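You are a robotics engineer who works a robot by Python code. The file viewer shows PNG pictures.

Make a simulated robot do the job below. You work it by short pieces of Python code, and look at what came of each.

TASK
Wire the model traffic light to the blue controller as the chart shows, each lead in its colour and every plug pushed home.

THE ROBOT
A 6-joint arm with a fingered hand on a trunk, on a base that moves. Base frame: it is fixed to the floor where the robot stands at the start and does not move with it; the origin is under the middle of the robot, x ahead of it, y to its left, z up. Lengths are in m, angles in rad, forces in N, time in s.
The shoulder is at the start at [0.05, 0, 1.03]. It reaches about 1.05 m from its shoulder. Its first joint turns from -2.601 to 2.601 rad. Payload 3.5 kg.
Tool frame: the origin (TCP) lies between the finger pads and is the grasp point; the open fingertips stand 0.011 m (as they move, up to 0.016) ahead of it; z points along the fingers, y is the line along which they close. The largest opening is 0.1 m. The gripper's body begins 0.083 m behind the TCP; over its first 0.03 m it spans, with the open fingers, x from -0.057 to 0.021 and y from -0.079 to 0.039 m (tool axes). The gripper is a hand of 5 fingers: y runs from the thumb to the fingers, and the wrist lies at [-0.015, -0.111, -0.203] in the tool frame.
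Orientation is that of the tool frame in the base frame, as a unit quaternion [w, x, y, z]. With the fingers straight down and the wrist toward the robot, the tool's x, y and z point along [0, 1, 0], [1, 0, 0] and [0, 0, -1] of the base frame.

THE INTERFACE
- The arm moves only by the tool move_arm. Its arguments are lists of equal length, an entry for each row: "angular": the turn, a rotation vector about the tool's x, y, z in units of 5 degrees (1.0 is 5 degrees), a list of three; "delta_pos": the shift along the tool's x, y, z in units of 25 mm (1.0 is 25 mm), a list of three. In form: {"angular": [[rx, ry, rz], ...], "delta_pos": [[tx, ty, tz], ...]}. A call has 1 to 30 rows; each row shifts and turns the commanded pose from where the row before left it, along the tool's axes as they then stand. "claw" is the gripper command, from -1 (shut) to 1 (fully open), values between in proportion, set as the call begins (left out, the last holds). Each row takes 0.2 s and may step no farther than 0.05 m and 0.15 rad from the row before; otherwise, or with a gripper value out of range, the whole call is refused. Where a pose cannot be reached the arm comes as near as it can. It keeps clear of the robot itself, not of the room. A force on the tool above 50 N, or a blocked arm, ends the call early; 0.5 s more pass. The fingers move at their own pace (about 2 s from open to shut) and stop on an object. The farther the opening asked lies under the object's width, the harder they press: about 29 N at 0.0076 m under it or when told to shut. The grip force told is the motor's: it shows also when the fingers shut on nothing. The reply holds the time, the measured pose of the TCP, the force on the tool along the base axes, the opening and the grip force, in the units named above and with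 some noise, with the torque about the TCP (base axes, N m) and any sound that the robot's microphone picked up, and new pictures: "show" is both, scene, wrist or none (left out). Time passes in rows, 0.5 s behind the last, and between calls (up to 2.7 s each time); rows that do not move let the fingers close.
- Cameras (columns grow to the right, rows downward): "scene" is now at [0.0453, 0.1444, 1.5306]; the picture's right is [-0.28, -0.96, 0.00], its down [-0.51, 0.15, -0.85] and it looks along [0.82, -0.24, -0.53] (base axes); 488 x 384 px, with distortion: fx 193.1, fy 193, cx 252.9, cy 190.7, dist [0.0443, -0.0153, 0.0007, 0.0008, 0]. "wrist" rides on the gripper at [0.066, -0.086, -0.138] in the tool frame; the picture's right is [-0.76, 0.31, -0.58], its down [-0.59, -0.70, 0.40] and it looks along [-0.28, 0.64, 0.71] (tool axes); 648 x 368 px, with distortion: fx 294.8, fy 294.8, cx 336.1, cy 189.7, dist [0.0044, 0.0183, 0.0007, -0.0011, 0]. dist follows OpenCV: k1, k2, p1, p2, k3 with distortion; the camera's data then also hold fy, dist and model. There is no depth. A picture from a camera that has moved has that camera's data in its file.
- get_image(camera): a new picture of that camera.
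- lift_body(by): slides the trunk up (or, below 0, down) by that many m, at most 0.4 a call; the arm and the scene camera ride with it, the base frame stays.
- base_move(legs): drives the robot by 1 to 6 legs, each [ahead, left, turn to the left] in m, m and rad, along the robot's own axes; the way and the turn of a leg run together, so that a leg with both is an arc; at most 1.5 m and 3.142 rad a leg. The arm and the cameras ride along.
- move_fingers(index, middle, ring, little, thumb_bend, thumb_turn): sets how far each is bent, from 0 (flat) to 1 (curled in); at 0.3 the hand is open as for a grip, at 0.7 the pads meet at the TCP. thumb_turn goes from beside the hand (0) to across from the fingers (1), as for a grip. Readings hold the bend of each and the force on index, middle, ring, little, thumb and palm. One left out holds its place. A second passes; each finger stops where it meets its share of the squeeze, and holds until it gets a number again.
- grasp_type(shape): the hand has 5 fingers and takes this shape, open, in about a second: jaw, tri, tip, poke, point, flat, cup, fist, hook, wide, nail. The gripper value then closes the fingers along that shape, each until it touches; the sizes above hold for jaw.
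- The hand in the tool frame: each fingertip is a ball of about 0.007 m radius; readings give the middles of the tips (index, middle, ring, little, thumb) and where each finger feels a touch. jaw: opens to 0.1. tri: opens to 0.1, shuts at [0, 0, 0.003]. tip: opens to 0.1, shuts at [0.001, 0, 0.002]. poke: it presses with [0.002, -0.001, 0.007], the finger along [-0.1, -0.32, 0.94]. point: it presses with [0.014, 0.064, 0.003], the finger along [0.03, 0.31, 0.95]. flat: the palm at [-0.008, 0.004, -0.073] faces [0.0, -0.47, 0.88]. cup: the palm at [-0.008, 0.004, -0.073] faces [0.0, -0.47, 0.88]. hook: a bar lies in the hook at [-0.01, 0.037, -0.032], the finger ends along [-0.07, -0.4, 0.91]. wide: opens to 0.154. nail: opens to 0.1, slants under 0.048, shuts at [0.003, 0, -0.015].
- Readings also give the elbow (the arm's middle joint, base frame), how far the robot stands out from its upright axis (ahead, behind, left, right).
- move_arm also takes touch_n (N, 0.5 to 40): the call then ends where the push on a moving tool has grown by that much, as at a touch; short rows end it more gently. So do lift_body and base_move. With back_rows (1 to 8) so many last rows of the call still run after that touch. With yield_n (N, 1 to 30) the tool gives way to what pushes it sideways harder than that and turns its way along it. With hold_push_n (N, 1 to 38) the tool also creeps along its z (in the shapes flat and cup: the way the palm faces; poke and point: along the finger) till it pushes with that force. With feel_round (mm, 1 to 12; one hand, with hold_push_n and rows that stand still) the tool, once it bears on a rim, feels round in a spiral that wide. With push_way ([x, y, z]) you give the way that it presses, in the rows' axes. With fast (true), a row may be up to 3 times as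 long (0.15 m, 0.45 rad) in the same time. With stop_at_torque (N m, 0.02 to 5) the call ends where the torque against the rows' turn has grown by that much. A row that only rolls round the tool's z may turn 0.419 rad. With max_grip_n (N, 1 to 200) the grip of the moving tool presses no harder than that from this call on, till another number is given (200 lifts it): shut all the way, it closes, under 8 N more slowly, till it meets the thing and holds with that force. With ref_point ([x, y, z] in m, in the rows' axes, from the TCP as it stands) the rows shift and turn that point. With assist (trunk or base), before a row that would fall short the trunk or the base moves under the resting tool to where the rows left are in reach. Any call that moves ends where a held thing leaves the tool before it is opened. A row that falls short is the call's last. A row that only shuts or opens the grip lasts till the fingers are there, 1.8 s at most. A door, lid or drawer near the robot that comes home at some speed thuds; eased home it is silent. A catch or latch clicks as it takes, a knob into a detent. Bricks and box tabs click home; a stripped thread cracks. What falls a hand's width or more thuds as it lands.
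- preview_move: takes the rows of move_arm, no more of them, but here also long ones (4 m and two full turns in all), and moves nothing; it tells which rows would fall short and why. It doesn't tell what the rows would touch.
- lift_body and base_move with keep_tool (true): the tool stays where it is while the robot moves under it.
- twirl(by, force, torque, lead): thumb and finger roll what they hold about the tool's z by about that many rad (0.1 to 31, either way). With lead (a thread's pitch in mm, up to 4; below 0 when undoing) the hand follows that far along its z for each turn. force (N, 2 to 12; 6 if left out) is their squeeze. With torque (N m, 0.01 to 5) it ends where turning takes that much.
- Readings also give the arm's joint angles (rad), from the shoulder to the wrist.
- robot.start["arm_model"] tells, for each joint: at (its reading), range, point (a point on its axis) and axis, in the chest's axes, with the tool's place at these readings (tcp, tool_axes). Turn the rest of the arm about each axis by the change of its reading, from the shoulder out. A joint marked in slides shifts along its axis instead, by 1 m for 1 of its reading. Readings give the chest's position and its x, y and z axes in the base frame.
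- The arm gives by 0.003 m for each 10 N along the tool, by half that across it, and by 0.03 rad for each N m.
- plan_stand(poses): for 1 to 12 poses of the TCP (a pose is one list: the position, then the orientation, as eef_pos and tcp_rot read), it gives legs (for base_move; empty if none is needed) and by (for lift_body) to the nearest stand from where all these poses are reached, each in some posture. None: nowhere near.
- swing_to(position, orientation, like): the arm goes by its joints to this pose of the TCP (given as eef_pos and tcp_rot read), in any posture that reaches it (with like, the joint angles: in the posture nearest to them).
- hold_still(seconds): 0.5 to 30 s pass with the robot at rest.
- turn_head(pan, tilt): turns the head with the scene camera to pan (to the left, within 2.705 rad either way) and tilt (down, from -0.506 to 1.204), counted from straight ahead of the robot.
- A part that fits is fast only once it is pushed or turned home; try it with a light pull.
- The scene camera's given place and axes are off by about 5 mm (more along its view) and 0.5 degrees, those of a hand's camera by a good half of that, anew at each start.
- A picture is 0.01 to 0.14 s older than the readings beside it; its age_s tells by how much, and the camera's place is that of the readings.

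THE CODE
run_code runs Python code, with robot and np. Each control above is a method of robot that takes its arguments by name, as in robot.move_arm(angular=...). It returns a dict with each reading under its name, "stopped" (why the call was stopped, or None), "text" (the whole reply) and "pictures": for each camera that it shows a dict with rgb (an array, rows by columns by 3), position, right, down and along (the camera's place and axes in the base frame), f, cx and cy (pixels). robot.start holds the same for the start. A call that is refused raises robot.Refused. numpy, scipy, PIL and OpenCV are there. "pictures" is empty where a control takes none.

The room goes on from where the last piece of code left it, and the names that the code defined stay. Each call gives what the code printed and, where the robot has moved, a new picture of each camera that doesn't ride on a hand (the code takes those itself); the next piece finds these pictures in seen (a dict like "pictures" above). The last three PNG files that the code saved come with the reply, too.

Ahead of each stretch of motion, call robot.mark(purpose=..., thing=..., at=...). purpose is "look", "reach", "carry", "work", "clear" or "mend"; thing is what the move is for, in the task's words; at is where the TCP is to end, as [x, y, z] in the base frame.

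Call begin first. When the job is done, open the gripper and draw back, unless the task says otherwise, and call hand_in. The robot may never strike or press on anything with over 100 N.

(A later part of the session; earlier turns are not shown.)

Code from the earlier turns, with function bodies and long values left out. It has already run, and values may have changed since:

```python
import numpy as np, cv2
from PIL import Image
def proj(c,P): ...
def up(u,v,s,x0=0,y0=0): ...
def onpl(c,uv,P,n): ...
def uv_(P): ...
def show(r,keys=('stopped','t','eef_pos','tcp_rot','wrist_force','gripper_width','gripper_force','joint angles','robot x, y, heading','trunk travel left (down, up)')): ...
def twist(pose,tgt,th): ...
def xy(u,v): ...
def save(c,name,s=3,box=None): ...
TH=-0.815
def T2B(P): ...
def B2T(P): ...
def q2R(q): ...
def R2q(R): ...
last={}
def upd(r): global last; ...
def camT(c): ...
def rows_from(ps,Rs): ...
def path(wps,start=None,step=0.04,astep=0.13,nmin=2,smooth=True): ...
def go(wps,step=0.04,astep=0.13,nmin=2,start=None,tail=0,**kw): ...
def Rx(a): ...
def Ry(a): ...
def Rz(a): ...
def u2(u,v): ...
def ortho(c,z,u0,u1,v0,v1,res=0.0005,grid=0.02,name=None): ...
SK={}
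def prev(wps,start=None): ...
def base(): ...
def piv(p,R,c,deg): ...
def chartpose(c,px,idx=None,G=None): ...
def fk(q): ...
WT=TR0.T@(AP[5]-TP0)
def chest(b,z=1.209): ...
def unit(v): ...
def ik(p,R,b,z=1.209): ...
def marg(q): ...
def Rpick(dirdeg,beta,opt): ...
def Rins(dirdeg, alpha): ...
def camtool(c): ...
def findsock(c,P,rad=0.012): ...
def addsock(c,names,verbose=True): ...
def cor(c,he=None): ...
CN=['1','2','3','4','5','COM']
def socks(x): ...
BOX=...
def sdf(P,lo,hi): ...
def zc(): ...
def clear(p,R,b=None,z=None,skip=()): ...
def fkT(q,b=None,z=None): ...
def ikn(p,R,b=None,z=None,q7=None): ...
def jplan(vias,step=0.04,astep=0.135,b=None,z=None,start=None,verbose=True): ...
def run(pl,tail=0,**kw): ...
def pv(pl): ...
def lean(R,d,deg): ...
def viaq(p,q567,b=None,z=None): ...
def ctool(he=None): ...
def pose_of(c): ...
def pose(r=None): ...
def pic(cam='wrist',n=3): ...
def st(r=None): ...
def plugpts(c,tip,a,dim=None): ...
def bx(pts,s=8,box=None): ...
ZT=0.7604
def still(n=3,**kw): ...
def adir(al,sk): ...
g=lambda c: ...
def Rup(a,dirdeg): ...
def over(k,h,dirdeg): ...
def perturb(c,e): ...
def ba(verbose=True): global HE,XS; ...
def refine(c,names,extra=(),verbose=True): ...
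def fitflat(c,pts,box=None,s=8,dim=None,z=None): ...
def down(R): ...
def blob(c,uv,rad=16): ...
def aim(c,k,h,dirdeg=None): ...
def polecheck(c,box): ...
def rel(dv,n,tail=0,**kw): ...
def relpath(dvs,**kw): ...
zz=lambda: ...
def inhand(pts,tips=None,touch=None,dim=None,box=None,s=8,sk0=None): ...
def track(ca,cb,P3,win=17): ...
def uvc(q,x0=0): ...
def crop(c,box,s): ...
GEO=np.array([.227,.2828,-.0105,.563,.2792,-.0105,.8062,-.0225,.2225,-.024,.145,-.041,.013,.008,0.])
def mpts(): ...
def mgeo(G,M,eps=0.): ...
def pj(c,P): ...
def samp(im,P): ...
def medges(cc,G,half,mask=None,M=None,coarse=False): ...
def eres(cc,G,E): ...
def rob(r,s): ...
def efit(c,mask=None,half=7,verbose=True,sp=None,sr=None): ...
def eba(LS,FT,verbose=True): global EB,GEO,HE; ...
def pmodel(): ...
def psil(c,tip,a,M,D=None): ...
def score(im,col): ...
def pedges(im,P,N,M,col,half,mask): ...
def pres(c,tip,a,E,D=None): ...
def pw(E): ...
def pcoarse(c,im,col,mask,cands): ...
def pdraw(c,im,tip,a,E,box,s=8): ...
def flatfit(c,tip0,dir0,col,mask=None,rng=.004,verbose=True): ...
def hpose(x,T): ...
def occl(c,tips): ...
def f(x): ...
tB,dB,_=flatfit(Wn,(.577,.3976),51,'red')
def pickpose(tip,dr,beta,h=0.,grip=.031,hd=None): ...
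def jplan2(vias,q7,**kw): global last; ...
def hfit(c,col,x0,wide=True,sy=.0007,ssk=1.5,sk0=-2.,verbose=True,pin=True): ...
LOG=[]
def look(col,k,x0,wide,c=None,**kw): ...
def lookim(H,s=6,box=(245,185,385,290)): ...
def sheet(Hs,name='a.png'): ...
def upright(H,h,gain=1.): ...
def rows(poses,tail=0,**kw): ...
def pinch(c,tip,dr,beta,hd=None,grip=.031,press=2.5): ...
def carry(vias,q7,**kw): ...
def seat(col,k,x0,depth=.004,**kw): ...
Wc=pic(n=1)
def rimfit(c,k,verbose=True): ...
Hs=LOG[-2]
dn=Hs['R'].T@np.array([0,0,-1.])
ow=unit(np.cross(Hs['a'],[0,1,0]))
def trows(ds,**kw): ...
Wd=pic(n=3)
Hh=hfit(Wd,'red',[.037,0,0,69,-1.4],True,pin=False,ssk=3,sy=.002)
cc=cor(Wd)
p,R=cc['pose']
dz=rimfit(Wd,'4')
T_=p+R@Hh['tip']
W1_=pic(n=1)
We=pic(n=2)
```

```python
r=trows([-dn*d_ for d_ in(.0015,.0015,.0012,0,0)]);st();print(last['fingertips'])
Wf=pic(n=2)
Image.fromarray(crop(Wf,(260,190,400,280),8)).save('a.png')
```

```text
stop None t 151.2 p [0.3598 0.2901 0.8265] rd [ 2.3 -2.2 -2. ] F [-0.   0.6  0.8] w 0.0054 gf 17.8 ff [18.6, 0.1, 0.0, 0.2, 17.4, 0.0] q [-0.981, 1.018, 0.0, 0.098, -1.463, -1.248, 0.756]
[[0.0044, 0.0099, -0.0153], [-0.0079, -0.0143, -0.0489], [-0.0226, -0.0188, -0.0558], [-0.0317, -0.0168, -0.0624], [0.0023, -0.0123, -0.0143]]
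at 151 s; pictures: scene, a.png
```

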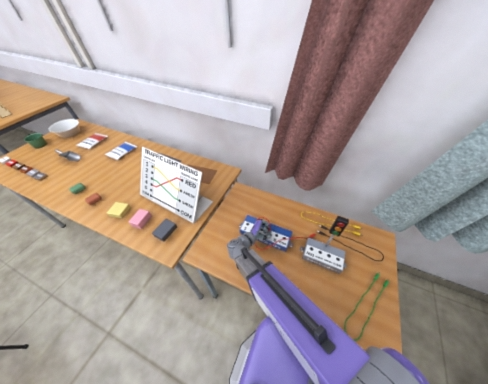

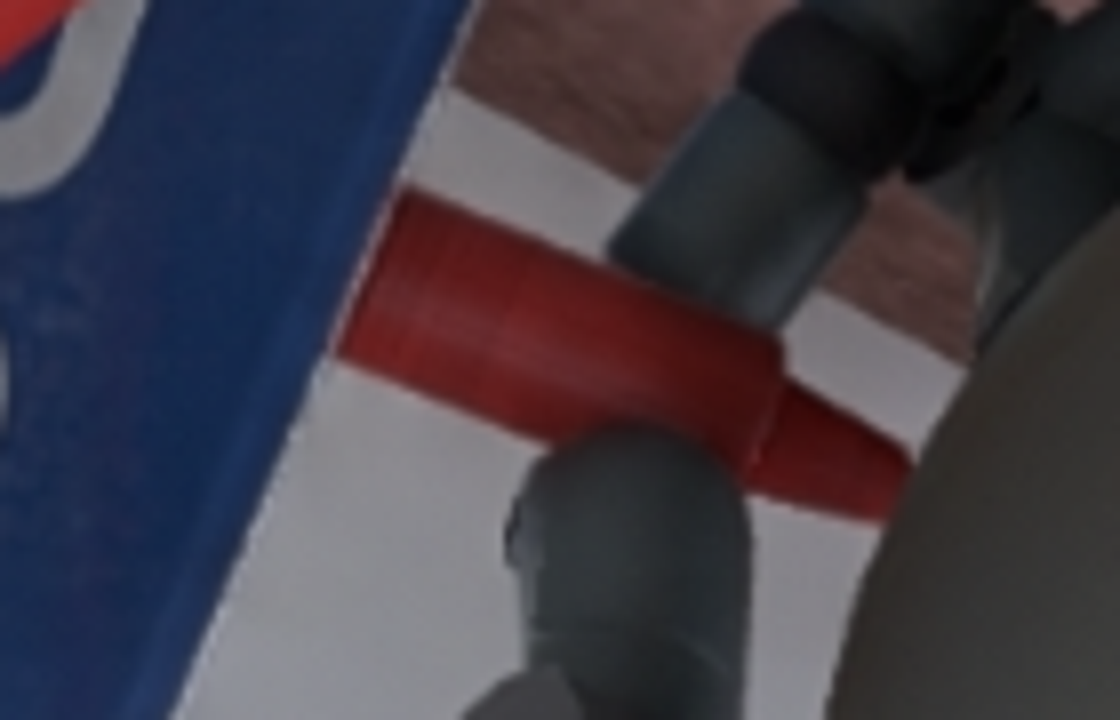

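```python
r=trows([-dn*d_ for d_ in(.0014,0,0)]);st()
Wg=pic(n=2)
Image.fromarray(crop(Wg,(260,190,400,280),8)).save('a.png')
S_=pic('scene',5);save(S_,'s.png',7,(200,170,390,290))
```

```text
stop None t 151.9 p [0.3602 0.29   0.8271] rd [ 2.3  0.1 -2.6] F [-1.3  1.1 -0. ] w 0.0054 gf 18.3 ff [18.3, 0.0, 0.1, 0.0, 17.2, 0.0] q [-0.981, 1.018, 0.0, 0.098, -1.463, -1.25, 0.754]
at 152 s; pictures: scene, a.png, s.png
```

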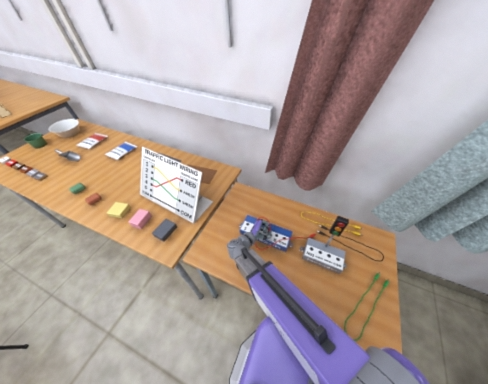

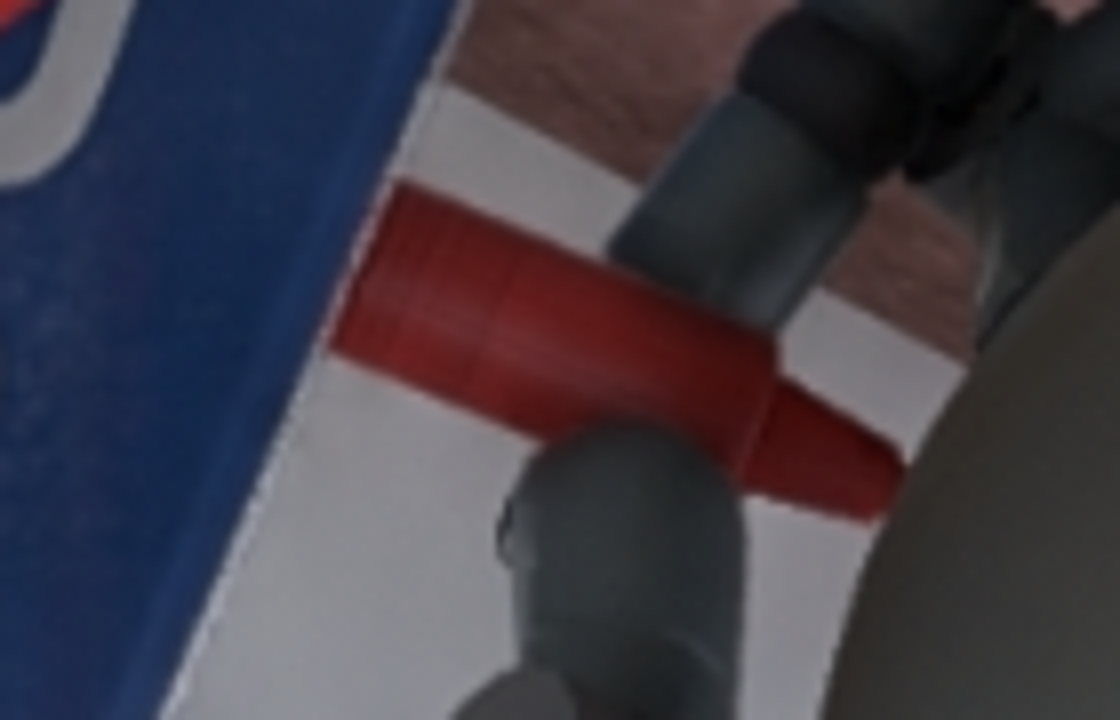

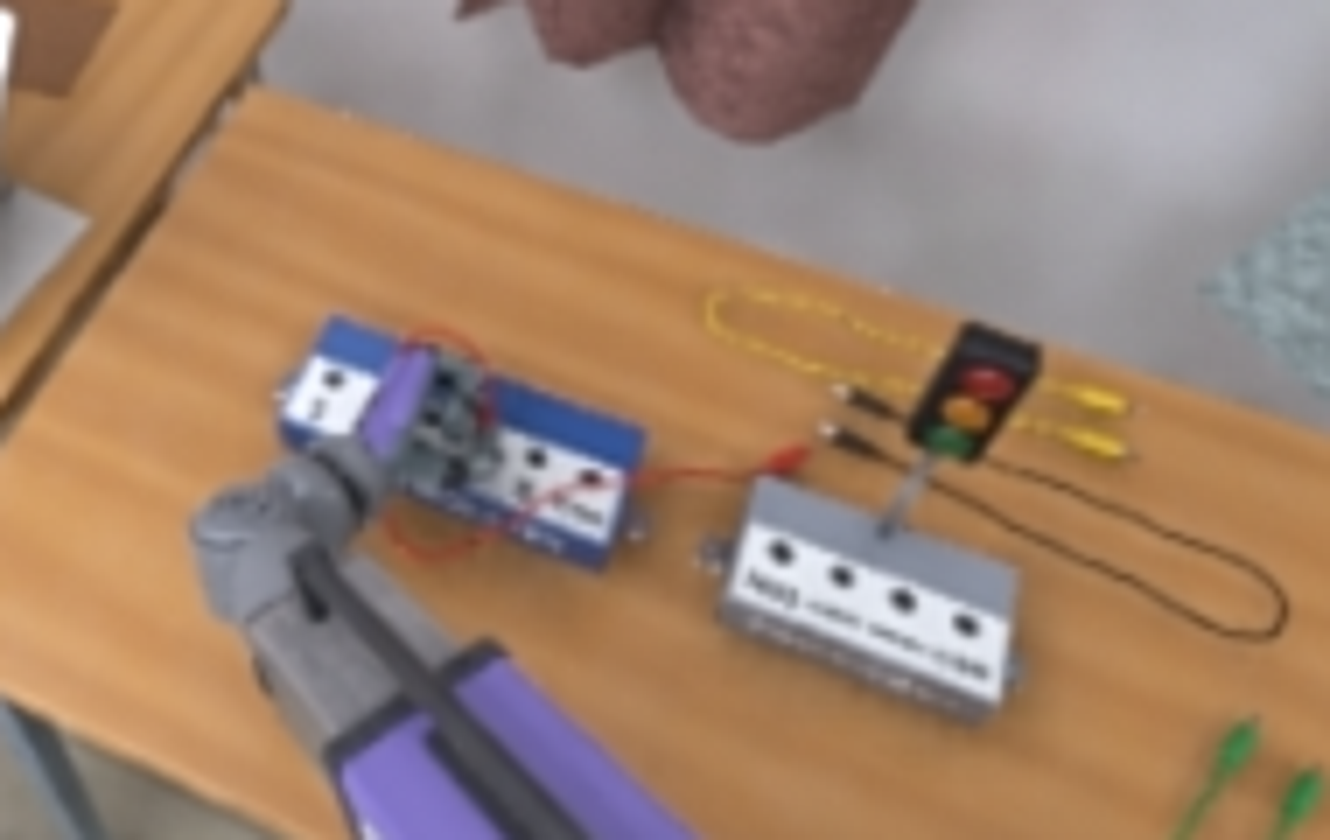

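```python
TIP=np.array([.0324,-.0011,-.0004]);AX=adir(69,-2)
for k,drs in(('RED',(0,45,90,110,125)),('AMB',(115,125,140)),('COMt',(125,150))):
  for dr in drs:
    print(k,dr)
    for z in(1.2075,1.08):
      print('   z',z,[(b[:2],ikn(*over(k,0,dr),b,z).round(2)[3:].tolist()) for b in((.35,-.2,90),(.5,-.2,90),(.62,-.2,90),(.5,-.36,90),(.7,-.36,90))])
for k in('AMB','GRN','COMt'):
  for dr in(110,120,130,140,150): print(k,dr,clear(*over(k,-.012,dr),(.5,-.25,90))[:4])
```

```text
RED 0
   z 1.2075 [((0.35, -0.2), [-0.05, -1.94, -0.81, 1.03]), ((0.5, -0.2), [-0.04, -1.58, -1.14, 0.92]), ((0.62, -0.2), [0.01, -1.38, -1.38, 0.87]), ((0.5, -0.36), [0.09, -1.55, -1.06, 0.72]), ((0.7, -0.36), [0.16, -1.37, -1.37, 0.69])]
   z 1.08 [((0.35, -0.2), [-0.12, -1.68, -0.75, 0.66]), ((0.5, -0.2), [-0.11, -1.46, -1.16, 0.63]), ((0.62, -0.2), [-0.05, -1.34, -1.43, 0.62]), ((0.5, -0.36), [0.04, -1.43, -1.07, 0.48]), ((0.7, -0.36), [0.11, -1.34, -1.41, 0.5])]
RED 45
   z 1.2075 [((0.35, -0.2), [-0.07, 2.28, -0.69, 2.41]), ((0.5, -0.2), [-0.11, -3.09, -0.63, 1.79]), ((0.62, -0.2), [-0.1, -2.32, -0.73, 1.31]), ((0.5, -0.36), [0.0, -2.97, -0.38, 1.68]), ((0.7, -0.36), [0.04, -2.02, -0.59, 0.94])]
   z 1.08 [((0.35, -0.2), [-0.15, 1.94, -0.54, 2.82]), ((0.5, -0.2), [-0.2, -3.05, -0.35, 1.75]), ((0.62, -0.2), [-0.18, -2.01, -0.57, 0.92]), ((0.5, -0.36), [-0.06, -2.68, -0.14, 1.39]), ((0.7, -0.36), [-0.02, -1.66, -0.53, 0.52])]
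RED 90
   z 1.2075 [((0.35, -0.2), [0.02, 1.35, -1.42, 2.8]), ((0.5, -0.2), [-0.06, 1.57, -1.17, 2.68]), ((0.62, -0.2), [-0.09, 1.93, -0.92, 2.54]), ((0.5, -0.36), [0.06, 1.6, -1.01, 2.89]), ((0.7, -0.36), [0.03, 1.97, -0.64, 2.73])]
   z 1.08 [((0.35, -0.2), [-0.04, 1.32, -1.48, 3.03]), ((0.5, -0.2), [-0.13, 1.46, -1.18, 2.98]), ((0.62, -0.2), [-0.17, 1.7, -0.85, 2.89]), ((0.5, -0.36), [-0.0, 1.46, -1.02, -3.13]), ((0.7, -0.36), [-0.03, 1.64, -0.59, 3.13])]
RED 110
   z 1.2075 [((0.35, -0.2), [0.08, 1.16, -1.71, 2.78]), ((0.5, -0.2), [-0.0, 1.3, -1.48, 2.75]), ((0.62, -0.2), [-0.05, 1.51, -1.24, 2.71]), ((0.5, -0.36), [0.11, 1.38, -1.36, 2.92]), ((0.7, -0.36), [0.07, 1.59, -1.02, 2.9])]
   z 1.08 [((0.35, -0.2), [0.03, 1.2, -1.8, 2.98]), ((0.5, -0.2), [-0.07, 1.29, -1.55, 2.98]), ((0.62, -0.2), [-0.12, 1.42, -1.27, 2.98]), ((0.5, -0.36), [0.06, 1.34, -1.4, 3.12]), ((0.7, -0.36), [0.01, 1.45, -1.03, -3.12])]
RED 125
   z 1.2075 [((0.35, -0.2), [0.13, 1.04, -1.91, 2.73]), ((0.5, -0.2), [0.04, 1.16, -1.69, 2.74]), ((0.62, -0.2), [-0.01, 1.31, -1.47, 2.74]), ((0.5, -0.36), [0.16, 1.25, -1.6, 2.9]), ((0.7, -0.36), [0.11, 1.42, -1.28, 2.93])]
   z 1.08 [((0.35, -0.2), [0.08, 1.11, -2.0, 2.92]), ((0.5, -0.2), [-0.02, 1.19, -1.78, 2.95]), ((0.62, -0.2), [-0.07, 1.29, -1.53, 2.98]), ((0.5, -0.36), [0.11, 1.26, -1.66, 3.08]), ((0.7, -0.36), [0.06, 1.36, -1.32, -3.14])]
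AMB 115
   z 1.2075 [((0.35, -0.2), [0.13, 1.1, -1.83, 2.77]), ((0.5, -0.2), [0.03, 1.21, -1.62, 2.75]), ((0.62, -0.2), [-0.02, 1.36, -1.4, 2.73]), ((0.5, -0.36), [0.14, 1.3, -1.5, 2.92]), ((0.7, -0.36), [0.09, 1.48, -1.18, 2.92])]
   z 1.08 [((0.35, -0.2), [0.08, 1.15, -1.92, 2.96]), ((0.5, -0.2), [-0.03, 1.23, -1.7, 2.97]), ((0.62, -0.2), [-0.09, 1.33, -1.46, 2.98]), ((0.5, -0.36), [0.1, 1.3, -1.55, 3.11]), ((0.7, -0.36), [0.03, 1.4, -1.21, -3.14])]
AMB 125
   z 1.2075 [((0.35, -0.2), [0.16, 1.01, -1.95, 2.73]), ((0.5, -0.2), [0.06, 1.12, -1.75, 2.73]), ((0.62, -0.2), [0.01, 1.25, -1.55, 2.74]), ((0.5, -0.36), [0.18, 1.23, -1.65, 2.89]), ((0.7, -0.36), [0.12, 1.38, -1.35, 2.92])]
   z 1.08 [((0.35, -0.2), [0.11, 1.09, -2.05, 2.91]), ((0.5, -0.2), [0.01, 1.17, -1.85, 2.94]), ((0.62, -0.2), [-0.06, 1.26, -1.62, 2.97]), ((0.5, -0.36), [0.13, 1.25, -1.72, 3.07]), ((0.7, -0.36), [0.06, 1.34, -1.39, 3.13])]
AMB 140
   z 1.2075 [((0.35, -0.2), [0.19, 0.88, -2.12, 2.63]), ((0.5, -0.2), [0.1, 0.99, -1.94, 2.68]), ((0.62, -0.2), [0.05, 1.12, -1.75, 2.72]), ((0.5, -0.36), [0.22, 1.11, -1.87, 2.84]), ((0.7, -0.36), [0.16, 1.26, -1.59, 2.9])]
   z 1.08 [((0.35, -0.2), [0.15, 0.98, -2.23, 2.81]), ((0.5, -0.2), [0.05, 1.07, -2.05, 2.88]), ((0.62, -0.2), [-0.01, 1.16, -1.84, 2.93]), ((0.5, -0.36), [0.18, 1.17, -1.94, 3.01]), ((0.7, -0.36), [0.12, 1.27, -1.65, 3.09])]
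COMt 125
   z 1.2075 [((0.35, -0.2), [0.21, 0.98, -2.04, 2.72]), ((0.5, -0.2), [0.11, 1.06, -1.87, 2.73]), ((0.62, -0.2), [0.04, 1.16, -1.69, 2.73]), ((0.5, -0.36), [0.22, 1.18, -1.76, 2.88]), ((0.7, -0.36), [0.13, 1.31, -1.48, 2.91])]
   z 1.08 [((0.35, -0.2), [0.17, 1.06, -2.13, 2.9]), ((0.5, -0.2), [0.06, 1.12, -1.97, 2.93]), ((0.62, -0.2), [-0.02, 1.19, -1.78, 2.95]), ((0.5, -0.36), [0.17, 1.21, -1.82, 3.05]), ((0.7, -0.36), [0.08, 1.3, -1.53, 3.1])]
COMt 150
   z 1.2075 [((0.35, -0.2), [0.27, 0.71, -2.3, 2.5]), ((0.5, -0.2), [0.17, 0.83, -2.15, 2.58]), ((0.62, -0.2), [0.11, 0.94, -1.99, 2.65]), ((0.5, -0.36), [0.29, 0.98, -2.09, 2.75]), ((0.7, -0.36), [0.21, 1.12, -1.85, 2.84])]
   z 1.08 [((0.35, -0.2), [0.23, 0.83, -2.42, 2.67]), ((0.5, -0.2), [0.13, 0.94, -2.27, 2.76]), ((0.62, -0.2), [0.06, 1.03, -2.11, 2.84]), ((0.5, -0.36), [0.25, 1.06, -2.17, 2.91]), ((0.7, -0.36), [0.17, 1.17, -1.92, 3.01])]
AMB 110 [(0.009, 'tlb', 'thumb'), (0.022, 'pole', 'thumb'), (0.029, 'table', 'cam'), (0.064, 'head', 'lit')]
AMB 120 [(0.009, 'tlb', 'thumb'), (0.015, 'pole', 'thumb'), (0.029, 'table', 'cam'), (0.065, 'head', 'lit')]
AMB 130 [(0.008, 'pole', 'thumb'), (0.009, 'tlb', 'thumb'), (0.029, 'table', 'cam'), (0.061, 'head', 'palm')]
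AMB 140 [(0.001, 'pole', 'thumb'), (0.009, 'tlb', 'thumb'), (0.029, 'table', 'cam'), (0.055, 'head', 'palm')]
AMB 150 [(-0.007, 'pole', 'thumb'), (0.009, 'tlb', 'thumb'), (0.029, 'table', 'cam'), (0.049, 'head', 'palm')]
GRN 110 [(0.009, 'tlb', 'thumb'), (0.029, 'table', 'cam'), (0.034, 'pole', 'idx'), (0.064, 'head', 'lit')]
GRN 120 [(0.009, 'tlb', 'thumb'), (0.029, 'table', 'cam'), (0.032, 'pole', 'thumb'), (0.065, 'head', 'lit')]
GRN 130 [(0.009, 'tlb', 'thumb'), (0.029, 'table', 'cam'), (0.03, 'pole', 'thumb'), (0.065, 'head', 'lit')]
GRN 140 [(0.009, 'tlb', 'thumb'), (0.027, 'pole', 'thumb'), (0.029, 'table', 'cam'), (0.065, 'head', 'lit')]
GRN 150 [(0.009, 'tlb', 'thumb'), (0.025, 'pole', 'thumb'), (0.029, 'table', 'cam'), (0.065, 'head', 'lit')]
COMt 110 [(0.011, 'tlb', 'thumb'), (0.029, 'table', 'cam'), (0.052, 'pole', 'idx'), (0.068, 'head', 'lit')]
COMt 120 [(0.011, 'tlb', 'thumb'), (0.029, 'table', 'cam'), (0.054, 'pole', 'idx'), (0.07, 'head', 'lit')]
COMt 130 [(0.011, 'tlb', 'thumb'), (0.029, 'table', 'cam'), (0.057, 'pole', 'idx'), (0.072, 'head', 'lit')]
COMt 140 [(0.01, 'tlb', 'thumb'), (0.029, 'table', 'cam'), (0.059, 'pole', 'idx'), (0.073, 'head', 'lit')]
COMt 150 [(0.009, 'tlb', 'thumb'), (0.029, 'table', 'cam'), (0.06, 'pole', 'thumb'), (0.075, 'head', 'lit')]
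at 152 s; pictures: none, as the robot has not moved
```

```python
def occupy(k): BOX['plug'+k]=(list(SK[k]-[.0063,.0063,0]),list(SK[k]+[.0063,.0063,.036]))
BOX['ctrl']=([.2015,.237,.7],[.453,.336,.8055]);BOX['tlb']=([.535,.232,.7],[.71,.333,.8055]);occupy('4')
b2=(.47,-.26,90)
for be in(-25,-18,-10,0):
    p,R=pickpose(tB,dB,be,grip=.028);print(be,ikn(p,R,b2,q7=2.5).round(2),clear(p,R,b2)[:5])
for C_,dr in(((.527,.402),45),((.52,.41),45),((.515,.405),51)):
    t_=np.array([*C_,0])+.031*(Rz(dr)@[1.,0,0]);p,R=pickpose(t_,dr,24);print(C_,ikn(p,R,b2,q7=2.5).round(2),clear(p,R,b2)[:5])
for dr in(100,110,120):
    p,R=over('RED',0,dr);print(dr,ikn(p,R,b2).round(2),clear(p,R,b2)[:4])
p0,R0=pose();ow_=R0@ow;print(ow_,p0,last['joint angles'])
v1=(p0-ow_*.022+[0,0,.006],R0,.75)
pl=jplan([v1,viaq([.365,.235,.865],[-1.35,-1.1,.9]),viaq([.47,.225,.93],[-.9,-.9,1.35]),viaq([.60,.235,.95],[-.45,-.85,1.7])])
for p_,R_ in zip(*pl): print(p_.round(3),(R_@[0,0,1]).round(2),(p_+R_@WT).round(2),ikn(p_,R_).round(2)[3],clear(p_,R_)[:3])
```

```text
-25 [ 0.06  1.21  0.    0.27 -0.32 -1.91  2.05] [(0.0, 'table', 'thumb'), (0.003, 'tlb', 'ring'), (0.031, 'pole', 'idx'), (0.049, 'head', 'link'), (0.083, 'ctrl', 'lit')]
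-18 [ 0.04  1.21  0.    0.26 -0.35 -1.83  2.12] [(-0.002, 'tlb', 'lit'), (0.0, 'table', 'thumb'), (0.029, 'pole', 'idx'), (0.059, 'head', 'link'), (0.08, 'ctrl', 'lit')]
-10 [ 0.02  1.21  0.    0.23 -0.41 -1.74  2.22] [(-0.008, 'tlb', 'lit'), (0.0, 'table', 'thumb'), (0.028, 'pole', 'idx'), (0.072, 'head', 'link'), (0.076, 'ctrl', 'lit')]
0 [-0.01  1.19  0.    0.21 -0.48 -1.64  2.34] [(-0.015, 'tlb', 'lit'), (0.001, 'table', 'thumb'), (0.027, 'pole', 'idx'), (0.068, 'ctrl', 'palm'), (0.088, 'head', 'link')]
(0.527, 0.402) [-0.14  1.16  0.    0.21 -0.67 -1.54  2.79] [(0.001, 'table', 'thumb'), (0.018, 'ctrl', 'palm'), (0.022, 'tlb', 'ring'), (0.069, 'pole', 'idx'), (0.091, 'plug4', 'link')]
(0.52, 0.41) [-0.15  1.16  0.    0.22 -0.67 -1.55  2.8 ] [(0.001, 'table', 'thumb'), (0.016, 'ctrl', 'palm'), (0.032, 'tlb', 'idx'), (0.079, 'pole', 'idx'), (0.093, 'plug4', 'link')]
(0.515, 0.405) [-0.16  1.15  0.    0.2  -0.7  -1.49  2.74] [(0.001, 'table', 'thumb'), (0.013, 'ctrl', 'palm'), (0.028, 'tlb', 'ring'), (0.079, 'pole', 'idx'), (0.084, 'plug4', 'link')]
100 [ 0.6   0.95  0.    0.02  1.42 -1.32  2.81] [(0.022, 'tlb', 'thumb'), (0.028, 'pole', 'thumb'), (0.041, 'table', 'cam'), (0.067, 'head', 'lit')]
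110 [ 0.61  0.99  0.    0.05  1.31 -1.48  2.82] [(0.021, 'pole', 'thumb'), (0.022, 'tlb', 'thumb'), (0.041, 'table', 'cam'), (0.065, 'head', 'lit')]
120 [ 0.61  1.03  0.    0.08  1.22 -1.63  2.81] [(0.016, 'pole', 'thumb'), (0.022, 'tlb', 'cam'), (0.041, 'table', 'cam'), (0.057, 'head', 'palm')]
[0.8679 0.4966 0.0126] [0.3602 0.29   0.8271] [-0.981, 1.018, 0.0, 0.098, -1.463, -1.25, 0.754]
rows 20 margin -0.913 min|q6| 0.85 zmin 0.827 clear [(-0.003, 'plug4', 'idx', 0), (0.014, 'ctrl', 'thumb', 0), (0.031, 'table', 'cam', 0), (0.032, 'head', 'idx', 17), (0.054, 'pole', 'idx', 18)]
  vias q [[-0.98, 1.02, 0.1, -1.46, -1.25, 0.75], [-1.02, 1.04, 0.1, -1.44, -1.28, 0.74], [-1.02, 1.07, 0.0, -1.35, -1.1, 0.9], [-0.71, 1.26, -0.13, -0.9, -0.9, 1.35], [-0.25, 1.34, -0.18, -0.45, -0.85, 1.7]]
[0.36  0.29  0.827] [ 0.81  0.48 -0.34] [0.26 0.1  0.91] 0.1 [(-0.003, 'plug4', 'idx'), (0.014, 'ctrl', 'thumb'), (0.031, 'table', 'cam')]
[0.344 0.281 0.832] [ 0.81  0.48 -0.34] [0.24 0.09 0.91] 0.1 [(0.007, 'plug4', 'thumb'), (0.019, 'ctrl', 'thumb'), (0.035, 'table', 'cam')]
[0.348 0.263 0.846] [ 0.75  0.49 -0.45] [0.26 0.07 0.94] 0.06 [(0.01, 'plug4', 'idx'), (0.035, 'ctrl', 'thumb'), (0.064, 'table', 'cam')]
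[0.361 0.243 0.86 ] [ 0.67  0.5  -0.55] [0.29 0.05 0.97] 0.02 [(0.032, 'plug4', 'idx'), (0.052, 'ctrl', 'thumb'), (0.092, 'table', 'cam')]
[0.369 0.228 0.871] [ 0.6   0.48 -0.64] [0.31 0.04 0.99] -0.02 [(0.052, 'plug4', 'idx'), (0.067, 'ctrl', 'idx'), (0.105, 'table', 'thumb')]
[0.379 0.22  0.881] [ 0.53  0.44 -0.72] [0.33 0.04 1.02] -0.04 [(0.066, 'plug4', 'idx'), (0.08, 'ctrl', 'idx'), (0.116, 'table', 'thumb')]
[0.391 0.218 0.891] [ 0.47  0.4  -0.79] [0.35 0.04 1.03] -0.06 [(0.078, 'plug4', 'idx'), (0.092, 'ctrl', 'idx'), (0.126, 'table', 'thumb')]
[0.405 0.217 0.9  ] [ 0.4   0.35 -0.85] [0.37 0.05 1.05] -0.08 [(0.091, 'plug4', 'idx'), (0.102, 'ctrl', 'thumb'), (0.136, 'table', 'thumb')]
[0.419 0.219 0.909] [ 0.33  0.31 -0.89] [0.39 0.05 1.07] -0.09 [(0.104, 'plug4', 'idx'), (0.11, 'ctrl', 'thumb'), (0.145, 'table', 'thumb')]
[0.433 0.221 0.916] [ 0.26  0.27 -0.93] [0.4  0.06 1.08] -0.11 [(0.117, 'ctrl', 'thumb'), (0.117, 'plug4', 'idx'), (0.147, 'head', 'lit')]
[0.448 0.223 0.923] [ 0.19  0.24 -0.95] [0.42 0.07 1.09] -0.12 [(0.123, 'ctrl', 'thumb'), (0.128, 'head', 'lit'), (0.131, 'plug4', 'idx')]
[0.462 0.225 0.928] [ 0.12  0.21 -0.97] [0.44 0.07 1.1 ] -0.13 [(0.112, 'head', 'lit'), (0.129, 'ctrl', 'thumb'), (0.136, 'pole', 'lit')]
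[0.476 0.225 0.931] [ 0.04  0.19 -0.98] [0.46 0.08 1.11] -0.14 [(0.099, 'head', 'lit'), (0.123, 'pole', 'lit'), (0.134, 'ctrl', 'thumb')]
[0.491 0.226 0.935] [-0.03  0.18 -0.98] [0.47 0.08 1.12] -0.15 [(0.089, 'head', 'lit'), (0.113, 'pole', 'ring'), (0.14, 'ctrl', 'thumb')]
[0.506 0.227 0.939] [-0.1   0.18 -0.98] [0.49 0.08 1.12] -0.15 [(0.077, 'head', 'idx'), (0.101, 'pole', 'ring'), (0.144, 'tlb', 'thumb')]
[0.522 0.228 0.942] [-0.17  0.19 -0.97] [0.51 0.09 1.13] -0.16 [(0.058, 'head', 'idx'), (0.083, 'pole', 'idx'), (0.145, 'tlb', 'thumb')]
[0.538 0.229 0.945] [-0.23  0.2  -0.95] [0.53 0.09 1.13] -0.17 [(0.041, 'head', 'idx'), (0.068, 'pole', 'idx'), (0.147, 'tlb', 'thumb')]
[0.555 0.23  0.948] [-0.28  0.22 -0.93] [0.55 0.1  1.14] -0.17 [(0.032, 'head', 'idx'), (0.057, 'pole', 'idx'), (0.149, 'tlb', 'idx')]
[0.573 0.232 0.949] [-0.33  0.25 -0.91] [0.56 0.1  1.14] -0.18 [(0.033, 'head', 'idx'), (0.054, 'pole', 'idx'), (0.15, 'tlb', 'idx')]
[0.591 0.234 0.95 ] [-0.37  0.29 -0.88] [0.58 0.1  1.14] -0.18 [(0.036, 'head', 'idx'), (0.056, 'pole', 'idx'), (0.15, 'tlb', 'idx')]
[0.6   0.235 0.95 ] [-0.39  0.31 -0.87] [0.59 0.1  1.14] -0.18 [(0.038, 'head', 'idx'), (0.059, 'pole', 'idx'), (0.149, 'tlb', 'idx')]
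at 152 s; pictures: none, as the robot has not moved
```

```python
v1=(p0-ow_*.024+[0,0,.005],R0,.75);v2=(np.array([.335,.238,.862]),R0,.75)
vs=[v1,v2,viaq([.345,.26,.92],[-1.25,-1.25,.95]),viaq([.41,.34,.95],[-.8,-1.25,1.45]),viaq([.50,.41,.925],[-.35,-1.5,2.1])]
pl=jplan(vs)
for p_,R_ in zip(*pl): print(p_.round(3),(R_@[0,0,1]).round(2),(p_+R_@WT).round(2),ikn(p_,R_).round(2)[3],clear(p_,R_)[:3])
pe,Re=pl[0][-1],pl[1][-1];print(ikn(pe,Re,b2).round(2),clear(pe,Re,b2)[:3])
for be,gp,dh in((-22,.021,0),(-20,.022,-8),(-15,.022,-10),(-10,.022,-12)):
    p,R=pickpose(tB,dB,be,grip=gp,hd=dB+dh);print(be,ikn(p,R,b2,q7=2.5).round(2),clear(p,R,b2)[:5])
```

```text
rows 24 margin 0.131 min|q6| 1.25 zmin 0.827 clear [(-0.003, 'plug4', 'idx', 0), (0.014, 'ctrl', 'thumb', 0), (0.031, 'table', 'cam', 0), (0.053, 'head', 'palm', 24), (0.077, 'pole', 'palm', 24)]
  vias q [[-0.98, 1.02, 0.1, -1.46, -1.25, 0.75], [-1.02, 1.04, 0.11, -1.44, -1.29, 0.74], [-1.1, 1.07, 0.08, -1.39, -1.36, 0.71], [-1.01, 1.23, 0.03, -1.25, -1.25, 0.95], [-0.68, 1.42, 0.03, -0.8, -1.25, 1.45], [-0.37, 1.46, 0.11, -0.35, -1.5, 2.1]]
[0.36  0.29  0.827] [ 0.81  0.48 -0.34] [0.26 0.1  0.91] 0.1 [(-0.003, 'plug4', 'idx'), (0.014, 'ctrl', 'thumb'), (0.031, 'table', 'cam')]
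[0.343 0.281 0.83 ] [ 0.81  0.48 -0.34] [0.24 0.09 0.91] 0.1 [(0.006, 'plug4', 'thumb'), (0.017, 'ctrl', 'thumb'), (0.033, 'table', 'cam')]
[0.332 0.252 0.849] [ 0.81  0.48 -0.34] [0.23 0.06 0.93] 0.09 [(0.029, 'plug4', 'idx'), (0.037, 'ctrl', 'thumb'), (0.051, 'table', 'cam')]
[0.339 0.237 0.876] [ 0.79  0.46 -0.4 ] [0.24 0.05 0.96] 0.06 [(0.049, 'plug4', 'idx'), (0.066, 'ctrl', 'idx'), (0.086, 'table', 'cam')]
[0.342 0.242 0.894] [ 0.75  0.45 -0.49] [0.25 0.05 0.99] 0.04 [(0.06, 'plug4', 'idx'), (0.084, 'ctrl', 'thumb'), (0.116, 'table', 'cam')]
[0.343 0.25  0.908] [ 0.69  0.43 -0.58] [0.26 0.06 1.02] 0.03 [(0.072, 'plug4', 'idx'), (0.098, 'ctrl', 'thumb'), (0.139, 'table', 'thumb')]
[0.345 0.258 0.919] [ 0.64  0.4  -0.66] [0.26 0.08 1.04] 0.03 [(0.081, 'plug4', 'thumb'), (0.107, 'ctrl', 'thumb'), (0.15, 'table', 'thumb')]
[0.348 0.268 0.926] [ 0.59  0.35 -0.72] [0.27 0.09 1.05] 0.03 [(0.085, 'plug4', 'thumb'), (0.113, 'ctrl', 'thumb'), (0.157, 'table', 'thumb')]
[0.354 0.279 0.932] [ 0.54  0.31 -0.78] [0.27 0.11 1.07] 0.03 [(0.09, 'plug4', 'thumb'), (0.119, 'ctrl', 'thumb'), (0.165, 'table', 'thumb')]
[0.361 0.289 0.937] [ 0.48  0.27 -0.83] [0.28 0.13 1.08] 0.03 [(0.095, 'plug4', 'thumb'), (0.126, 'ctrl', 'thumb'), (0.171, 'table', 'thumb')]
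[0.369 0.3   0.942] [ 0.42  0.23 -0.88] [0.29 0.14 1.09] 0.03 [(0.098, 'plug4', 'thumb'), (0.132, 'ctrl', 'thumb'), (0.177, 'table', 'thumb')]
[0.378 0.31  0.946] [ 0.35  0.19 -0.92] [0.3  0.16 1.11] 0.03 [(0.103, 'plug4', 'thumb'), (0.138, 'ctrl', 'thumb'), (0.183, 'table', 'thumb')]
[0.387 0.32  0.949] [ 0.27  0.16 -0.95] [0.31 0.18 1.12] 0.03 [(0.108, 'plug4', 'thumb'), (0.143, 'ctrl', 'thumb'), (0.172, 'head', 'lit')]
[0.396 0.329 0.95 ] [ 0.2   0.14 -0.97] [0.33 0.19 1.13] 0.03 [(0.112, 'plug4', 'thumb'), (0.147, 'ctrl', 'thumb'), (0.158, 'head', 'lit')]
[0.406 0.337 0.95 ] [ 0.12  0.12 -0.99] [0.34 0.21 1.13] 0.03 [(0.117, 'plug4', 'thumb'), (0.144, 'head', 'lit'), (0.149, 'ctrl', 'thumb')]
[0.416 0.345 0.949] [ 0.04  0.12 -0.99] [0.35 0.22 1.14] 0.03 [(0.121, 'plug4', 'thumb'), (0.132, 'head', 'palm'), (0.149, 'ctrl', 'thumb')]
[0.426 0.352 0.947] [-0.02  0.11 -0.99] [0.37 0.24 1.14] 0.04 [(0.118, 'head', 'palm'), (0.126, 'plug4', 'thumb'), (0.14, 'pole', 'lit')]
[0.435 0.36  0.945] [-0.08  0.11 -0.99] [0.38 0.25 1.14] 0.04 [(0.105, 'head', 'palm'), (0.129, 'pole', 'lit'), (0.132, 'plug4', 'thumb')]
[0.445 0.369 0.943] [-0.14  0.11 -0.98] [0.39 0.27 1.15] 0.05 [(0.094, 'head', 'palm'), (0.12, 'pole', 'lit'), (0.14, 'plug4', 'thumb')]
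[0.455 0.377 0.94 ] [-0.18  0.12 -0.98] [0.4  0.29 1.15] 0.06 [(0.084, 'head', 'palm'), (0.112, 'pole', 'lit'), (0.147, 'ctrl', 'thumb')]
[0.465 0.385 0.937] [-0.22  0.13 -0.97] [0.41 0.3  1.15] 0.07 [(0.075, 'head', 'palm'), (0.102, 'pole', 'palm'), (0.148, 'ctrl', 'thumb')]
[0.475 0.392 0.934] [-0.25  0.14 -0.96] [0.42 0.32 1.15] 0.08 [(0.068, 'head', 'palm'), (0.094, 'pole', 'palm'), (0.148, 'tlb', 'ring')]
[0.485 0.4   0.931] [-0.28  0.15 -0.95] [0.44 0.34 1.15] 0.09 [(0.061, 'head', 'palm'), (0.086, 'pole', 'palm'), (0.144, 'tlb', 'ring')]
[0.495 0.407 0.927] [-0.3   0.16 -0.94] [0.45 0.36 1.15] 0.1 [(0.056, 'head', 'palm'), (0.08, 'pole', 'palm'), (0.14, 'tlb', 'ring')]
[0.5   0.41  0.925] [-0.3   0.17 -0.94] [0.45 0.37 1.15] 0.11 [(0.053, 'head', 'palm'), (0.077, 'pole', 'palm'), (0.138, 'tlb', 'ring')]
[-0.03  1.46  0.    0.1  -0.34 -1.38  1.78] [(0.053, 'head', 'palm'), (0.077, 'pole', 'palm'), (0.138, 'tlb', 'ring')]
-22 [ 0.06  1.22  0.    0.27 -0.34 -1.88  2.07] [(0.0, 'table', 'thumb'), (0.005, 'tlb', 'lit'), (0.033, 'pole', 'idx'), (0.05, 'head', 'link'), (0.087, 'ctrl', 'lit')]
-20 [ 0.07  1.22  0.    0.27 -0.27 -1.89  2.21] [(0.0, 'table', 'thumb'), (0.004, 'tlb', 'lit'), (0.028, 'pole', 'idx'), (0.042, 'head', 'link'), (0.083, 'ctrl', 'lit')]
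-15 [ 0.06  1.22  0.    0.26 -0.29 -1.85  2.29] [(0.0, 'table', 'thumb'), (0.0, 'tlb', 'lit'), (0.027, 'pole', 'idx'), (0.048, 'head', 'link'), (0.08, 'ctrl', 'lit')]
-10 [ 0.05  1.22  0.    0.25 -0.31 -1.81  2.37] [(-0.002, 'tlb', 'lit'), (0.0, 'table', 'thumb'), (0.026, 'pole', 'idx'), (0.054, 'head', 'link'), (0.076, 'ctrl', 'lit')]
at 152 s; pictures: none, as the robot has not moved
```

```python
r=trows([-dn*.0015,0*dn,0*dn]);st();Wg=pic(n=1)
robot.mark(purpose='clear',thing='red plug in controller socket 4',at=T2B(v2[0]).tolist())
p0,R0=pose();v1=(p0-ow_*.024+[0,0,.004],R0,.75)
pl=jplan([v1,v2]+vs[2:],verbose=False)
r=run((np.vstack([p0,pl[0][:4]]),np.concatenate([[R0],pl[1][:4]])),claw=-.53);st();Wh=pic(n=2)
Image.fromarray(np.vstack([crop(Wg,(260,190,400,280),8)])).save('a.png');save(Wh,'w.png',2)
```

```text
stop None t 152.6 p [0.361  0.2894 0.8287] rd [ 0.4 -0.1 -1.9] F [ 0.5 -0.3 -3. ] w 0.0052 gf 17.6 ff [17.7, 0.1, 0.1, 0.1, 18.4, 0.0] q [-0.981, 1.019, 0.0, 0.098, -1.463, -1.25, 0.75]
stop None t 154.7 p [0.3389 0.2376 0.8754] rd [ 1.1 -1.  -1.2] F [-0.   0.4 -0.4] w 0.024 gf 0.0 ff [0.0, 0.1, 0.0, 0.0, 0.0, 0.0] q [-1.089, 1.1, 0.0, 0.061, -1.363, -1.339, 0.738]
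at 155 s; pictures: scene, a.png, w.png
```

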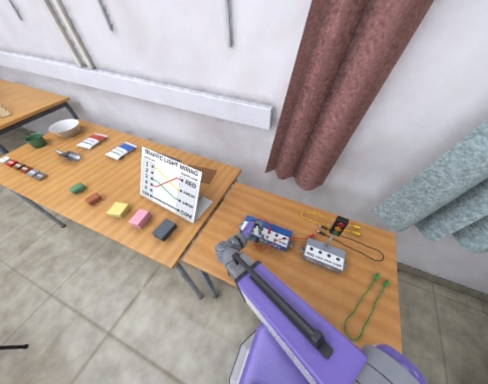

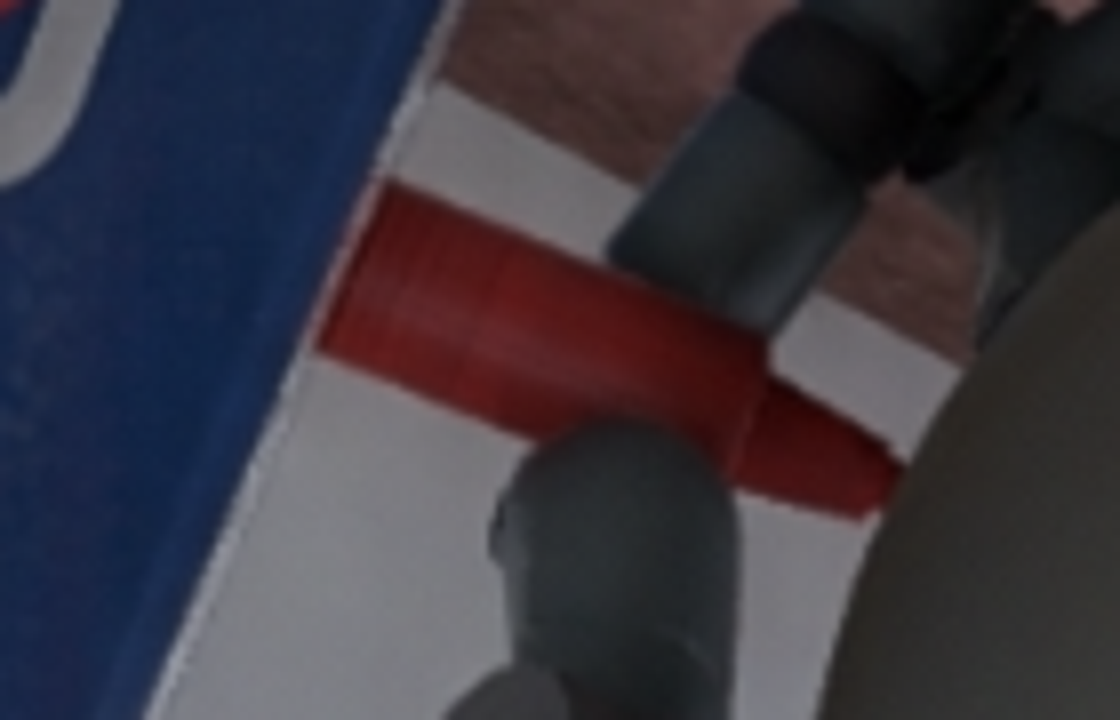

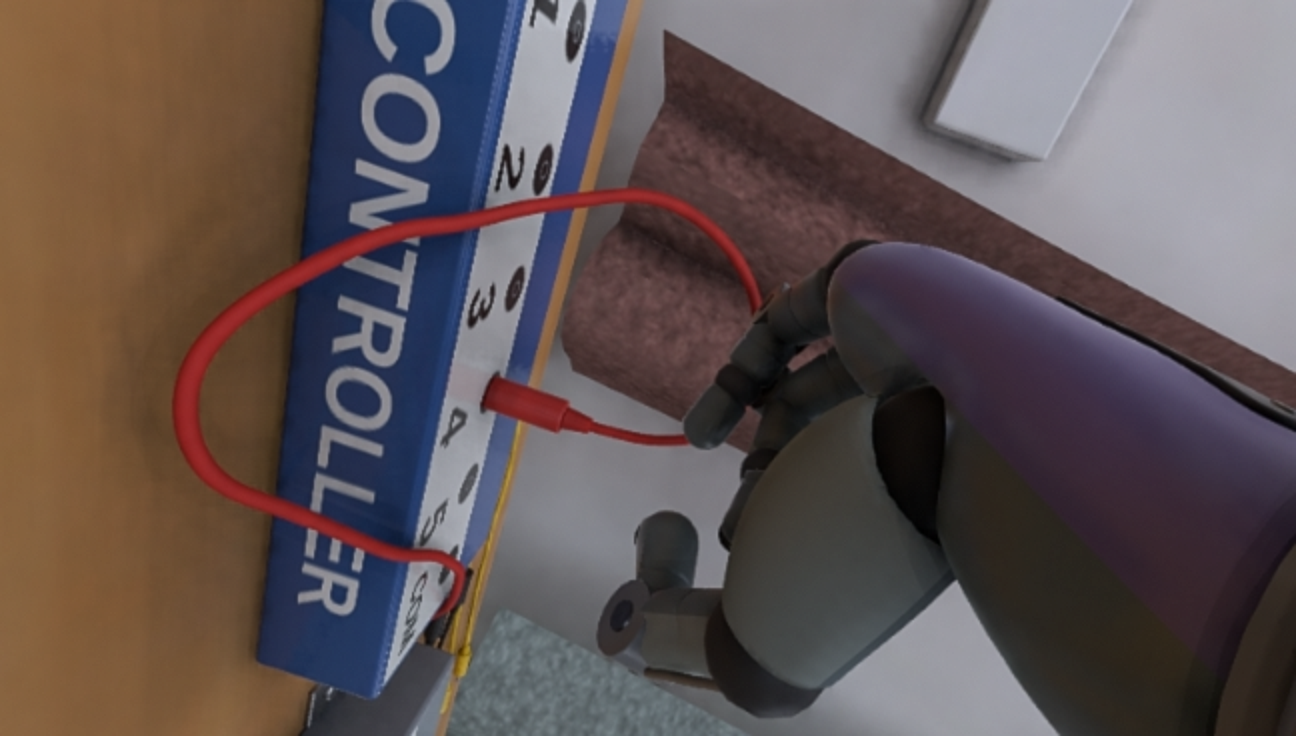

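```python
p,R=pickpose(tB,dB,-22,grip=.021)
robot.mark(purpose='reach',thing='other red plug',at=T2B(p).tolist())
pl=jplan([viaq([.355,.25,.93],[-1.22,-1.25,.98]),viaq([.42,.33,.96],[-.8,-1.25,1.45]),viaq([.51,.42,.90],[-.35,-1.6,2.15])])
r=run(pl);st()
if not r['stopped']:
    r=upd(robot.base_move(legs=[twist(last['robot x, y, heading'],xy(.47,-.26),TH+np.pi/2)],keep_tool=True));st();print(base(),zc())
Wn=efit(pic(n=3));save(Wn,'w.png',2);ortho(Wn,ZT+.006,.42,.70,.28,.52,.0003,.02,'a.png')
tB,dB,E=flatfit(Wn,tB,dB,'red',rng=.006)
```

```text
rows 22 margin 0.035 min|q6| 1.25 zmin 0.875 clear [(0.048, 'plug4', 'idx', 0), (0.058, 'head', 'palm', 20), (0.066, 'ctrl', 'idx', 0), (0.076, 'pole', 'palm', 21), (0.086, 'table', 'cam', 0)]
  vias q [[-1.09, 1.1, 0.06, -1.36, -1.34, 0.74], [-1.0, 1.25, 0.01, -1.22, -1.25, 0.98], [-0.68, 1.43, 0.01, -0.8, -1.25, 1.45], [-0.35, 1.43, 0.15, -0.35, -1.6, 2.15]]
stop None t 159.6 p [0.51   0.416  0.9009] rd [ 0.7  2.  -0. ] F [-0.3 -0.   0.1] w 0.024 gf 0.0 ff [0.0, 0.0, 0.0, 0.0, 0.1, 0.0] q [-0.354, 1.435, 0.0, 0.143, -0.349, -1.602, 2.15]
stop None t 164.1 p [0.5073 0.4182 0.9002] rd [ 1.8  0.6 -0.3] F [-0.1 -0.1  0.2] w 0.024 gf 0.1 ff [0.0, 0.0, 0.0, 0.1, 0.0, 0.0] q [-0.033, 1.435, 0.0, 0.14, -0.386, -1.485, 1.852]
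[ 0.4728 -0.2622 90.1263] 1.2086
numpy/_core/fromnumeric.py:3860: RuntimeWarning: Mean of empty slice.
  return _methods._mean(a, axis=axis, dtype=dtype,
numpy/_core/_methods.py:144: RuntimeWarning: invalid value encountered in scalar divide
  ret = ret.dtype.type(ret / rcount)
efit n 0 inl nan med nan tcp shift [0. 0. 0.] rot [0. 0. 0.]
flat tip [0.5727 0.3927 0.7666] dir 52.6 n [13  9  0  7  3] mean res [0.02, -0.0, None, -0.12, 0.39]
at 164 s; pictures: scene, w.png, a.png
```

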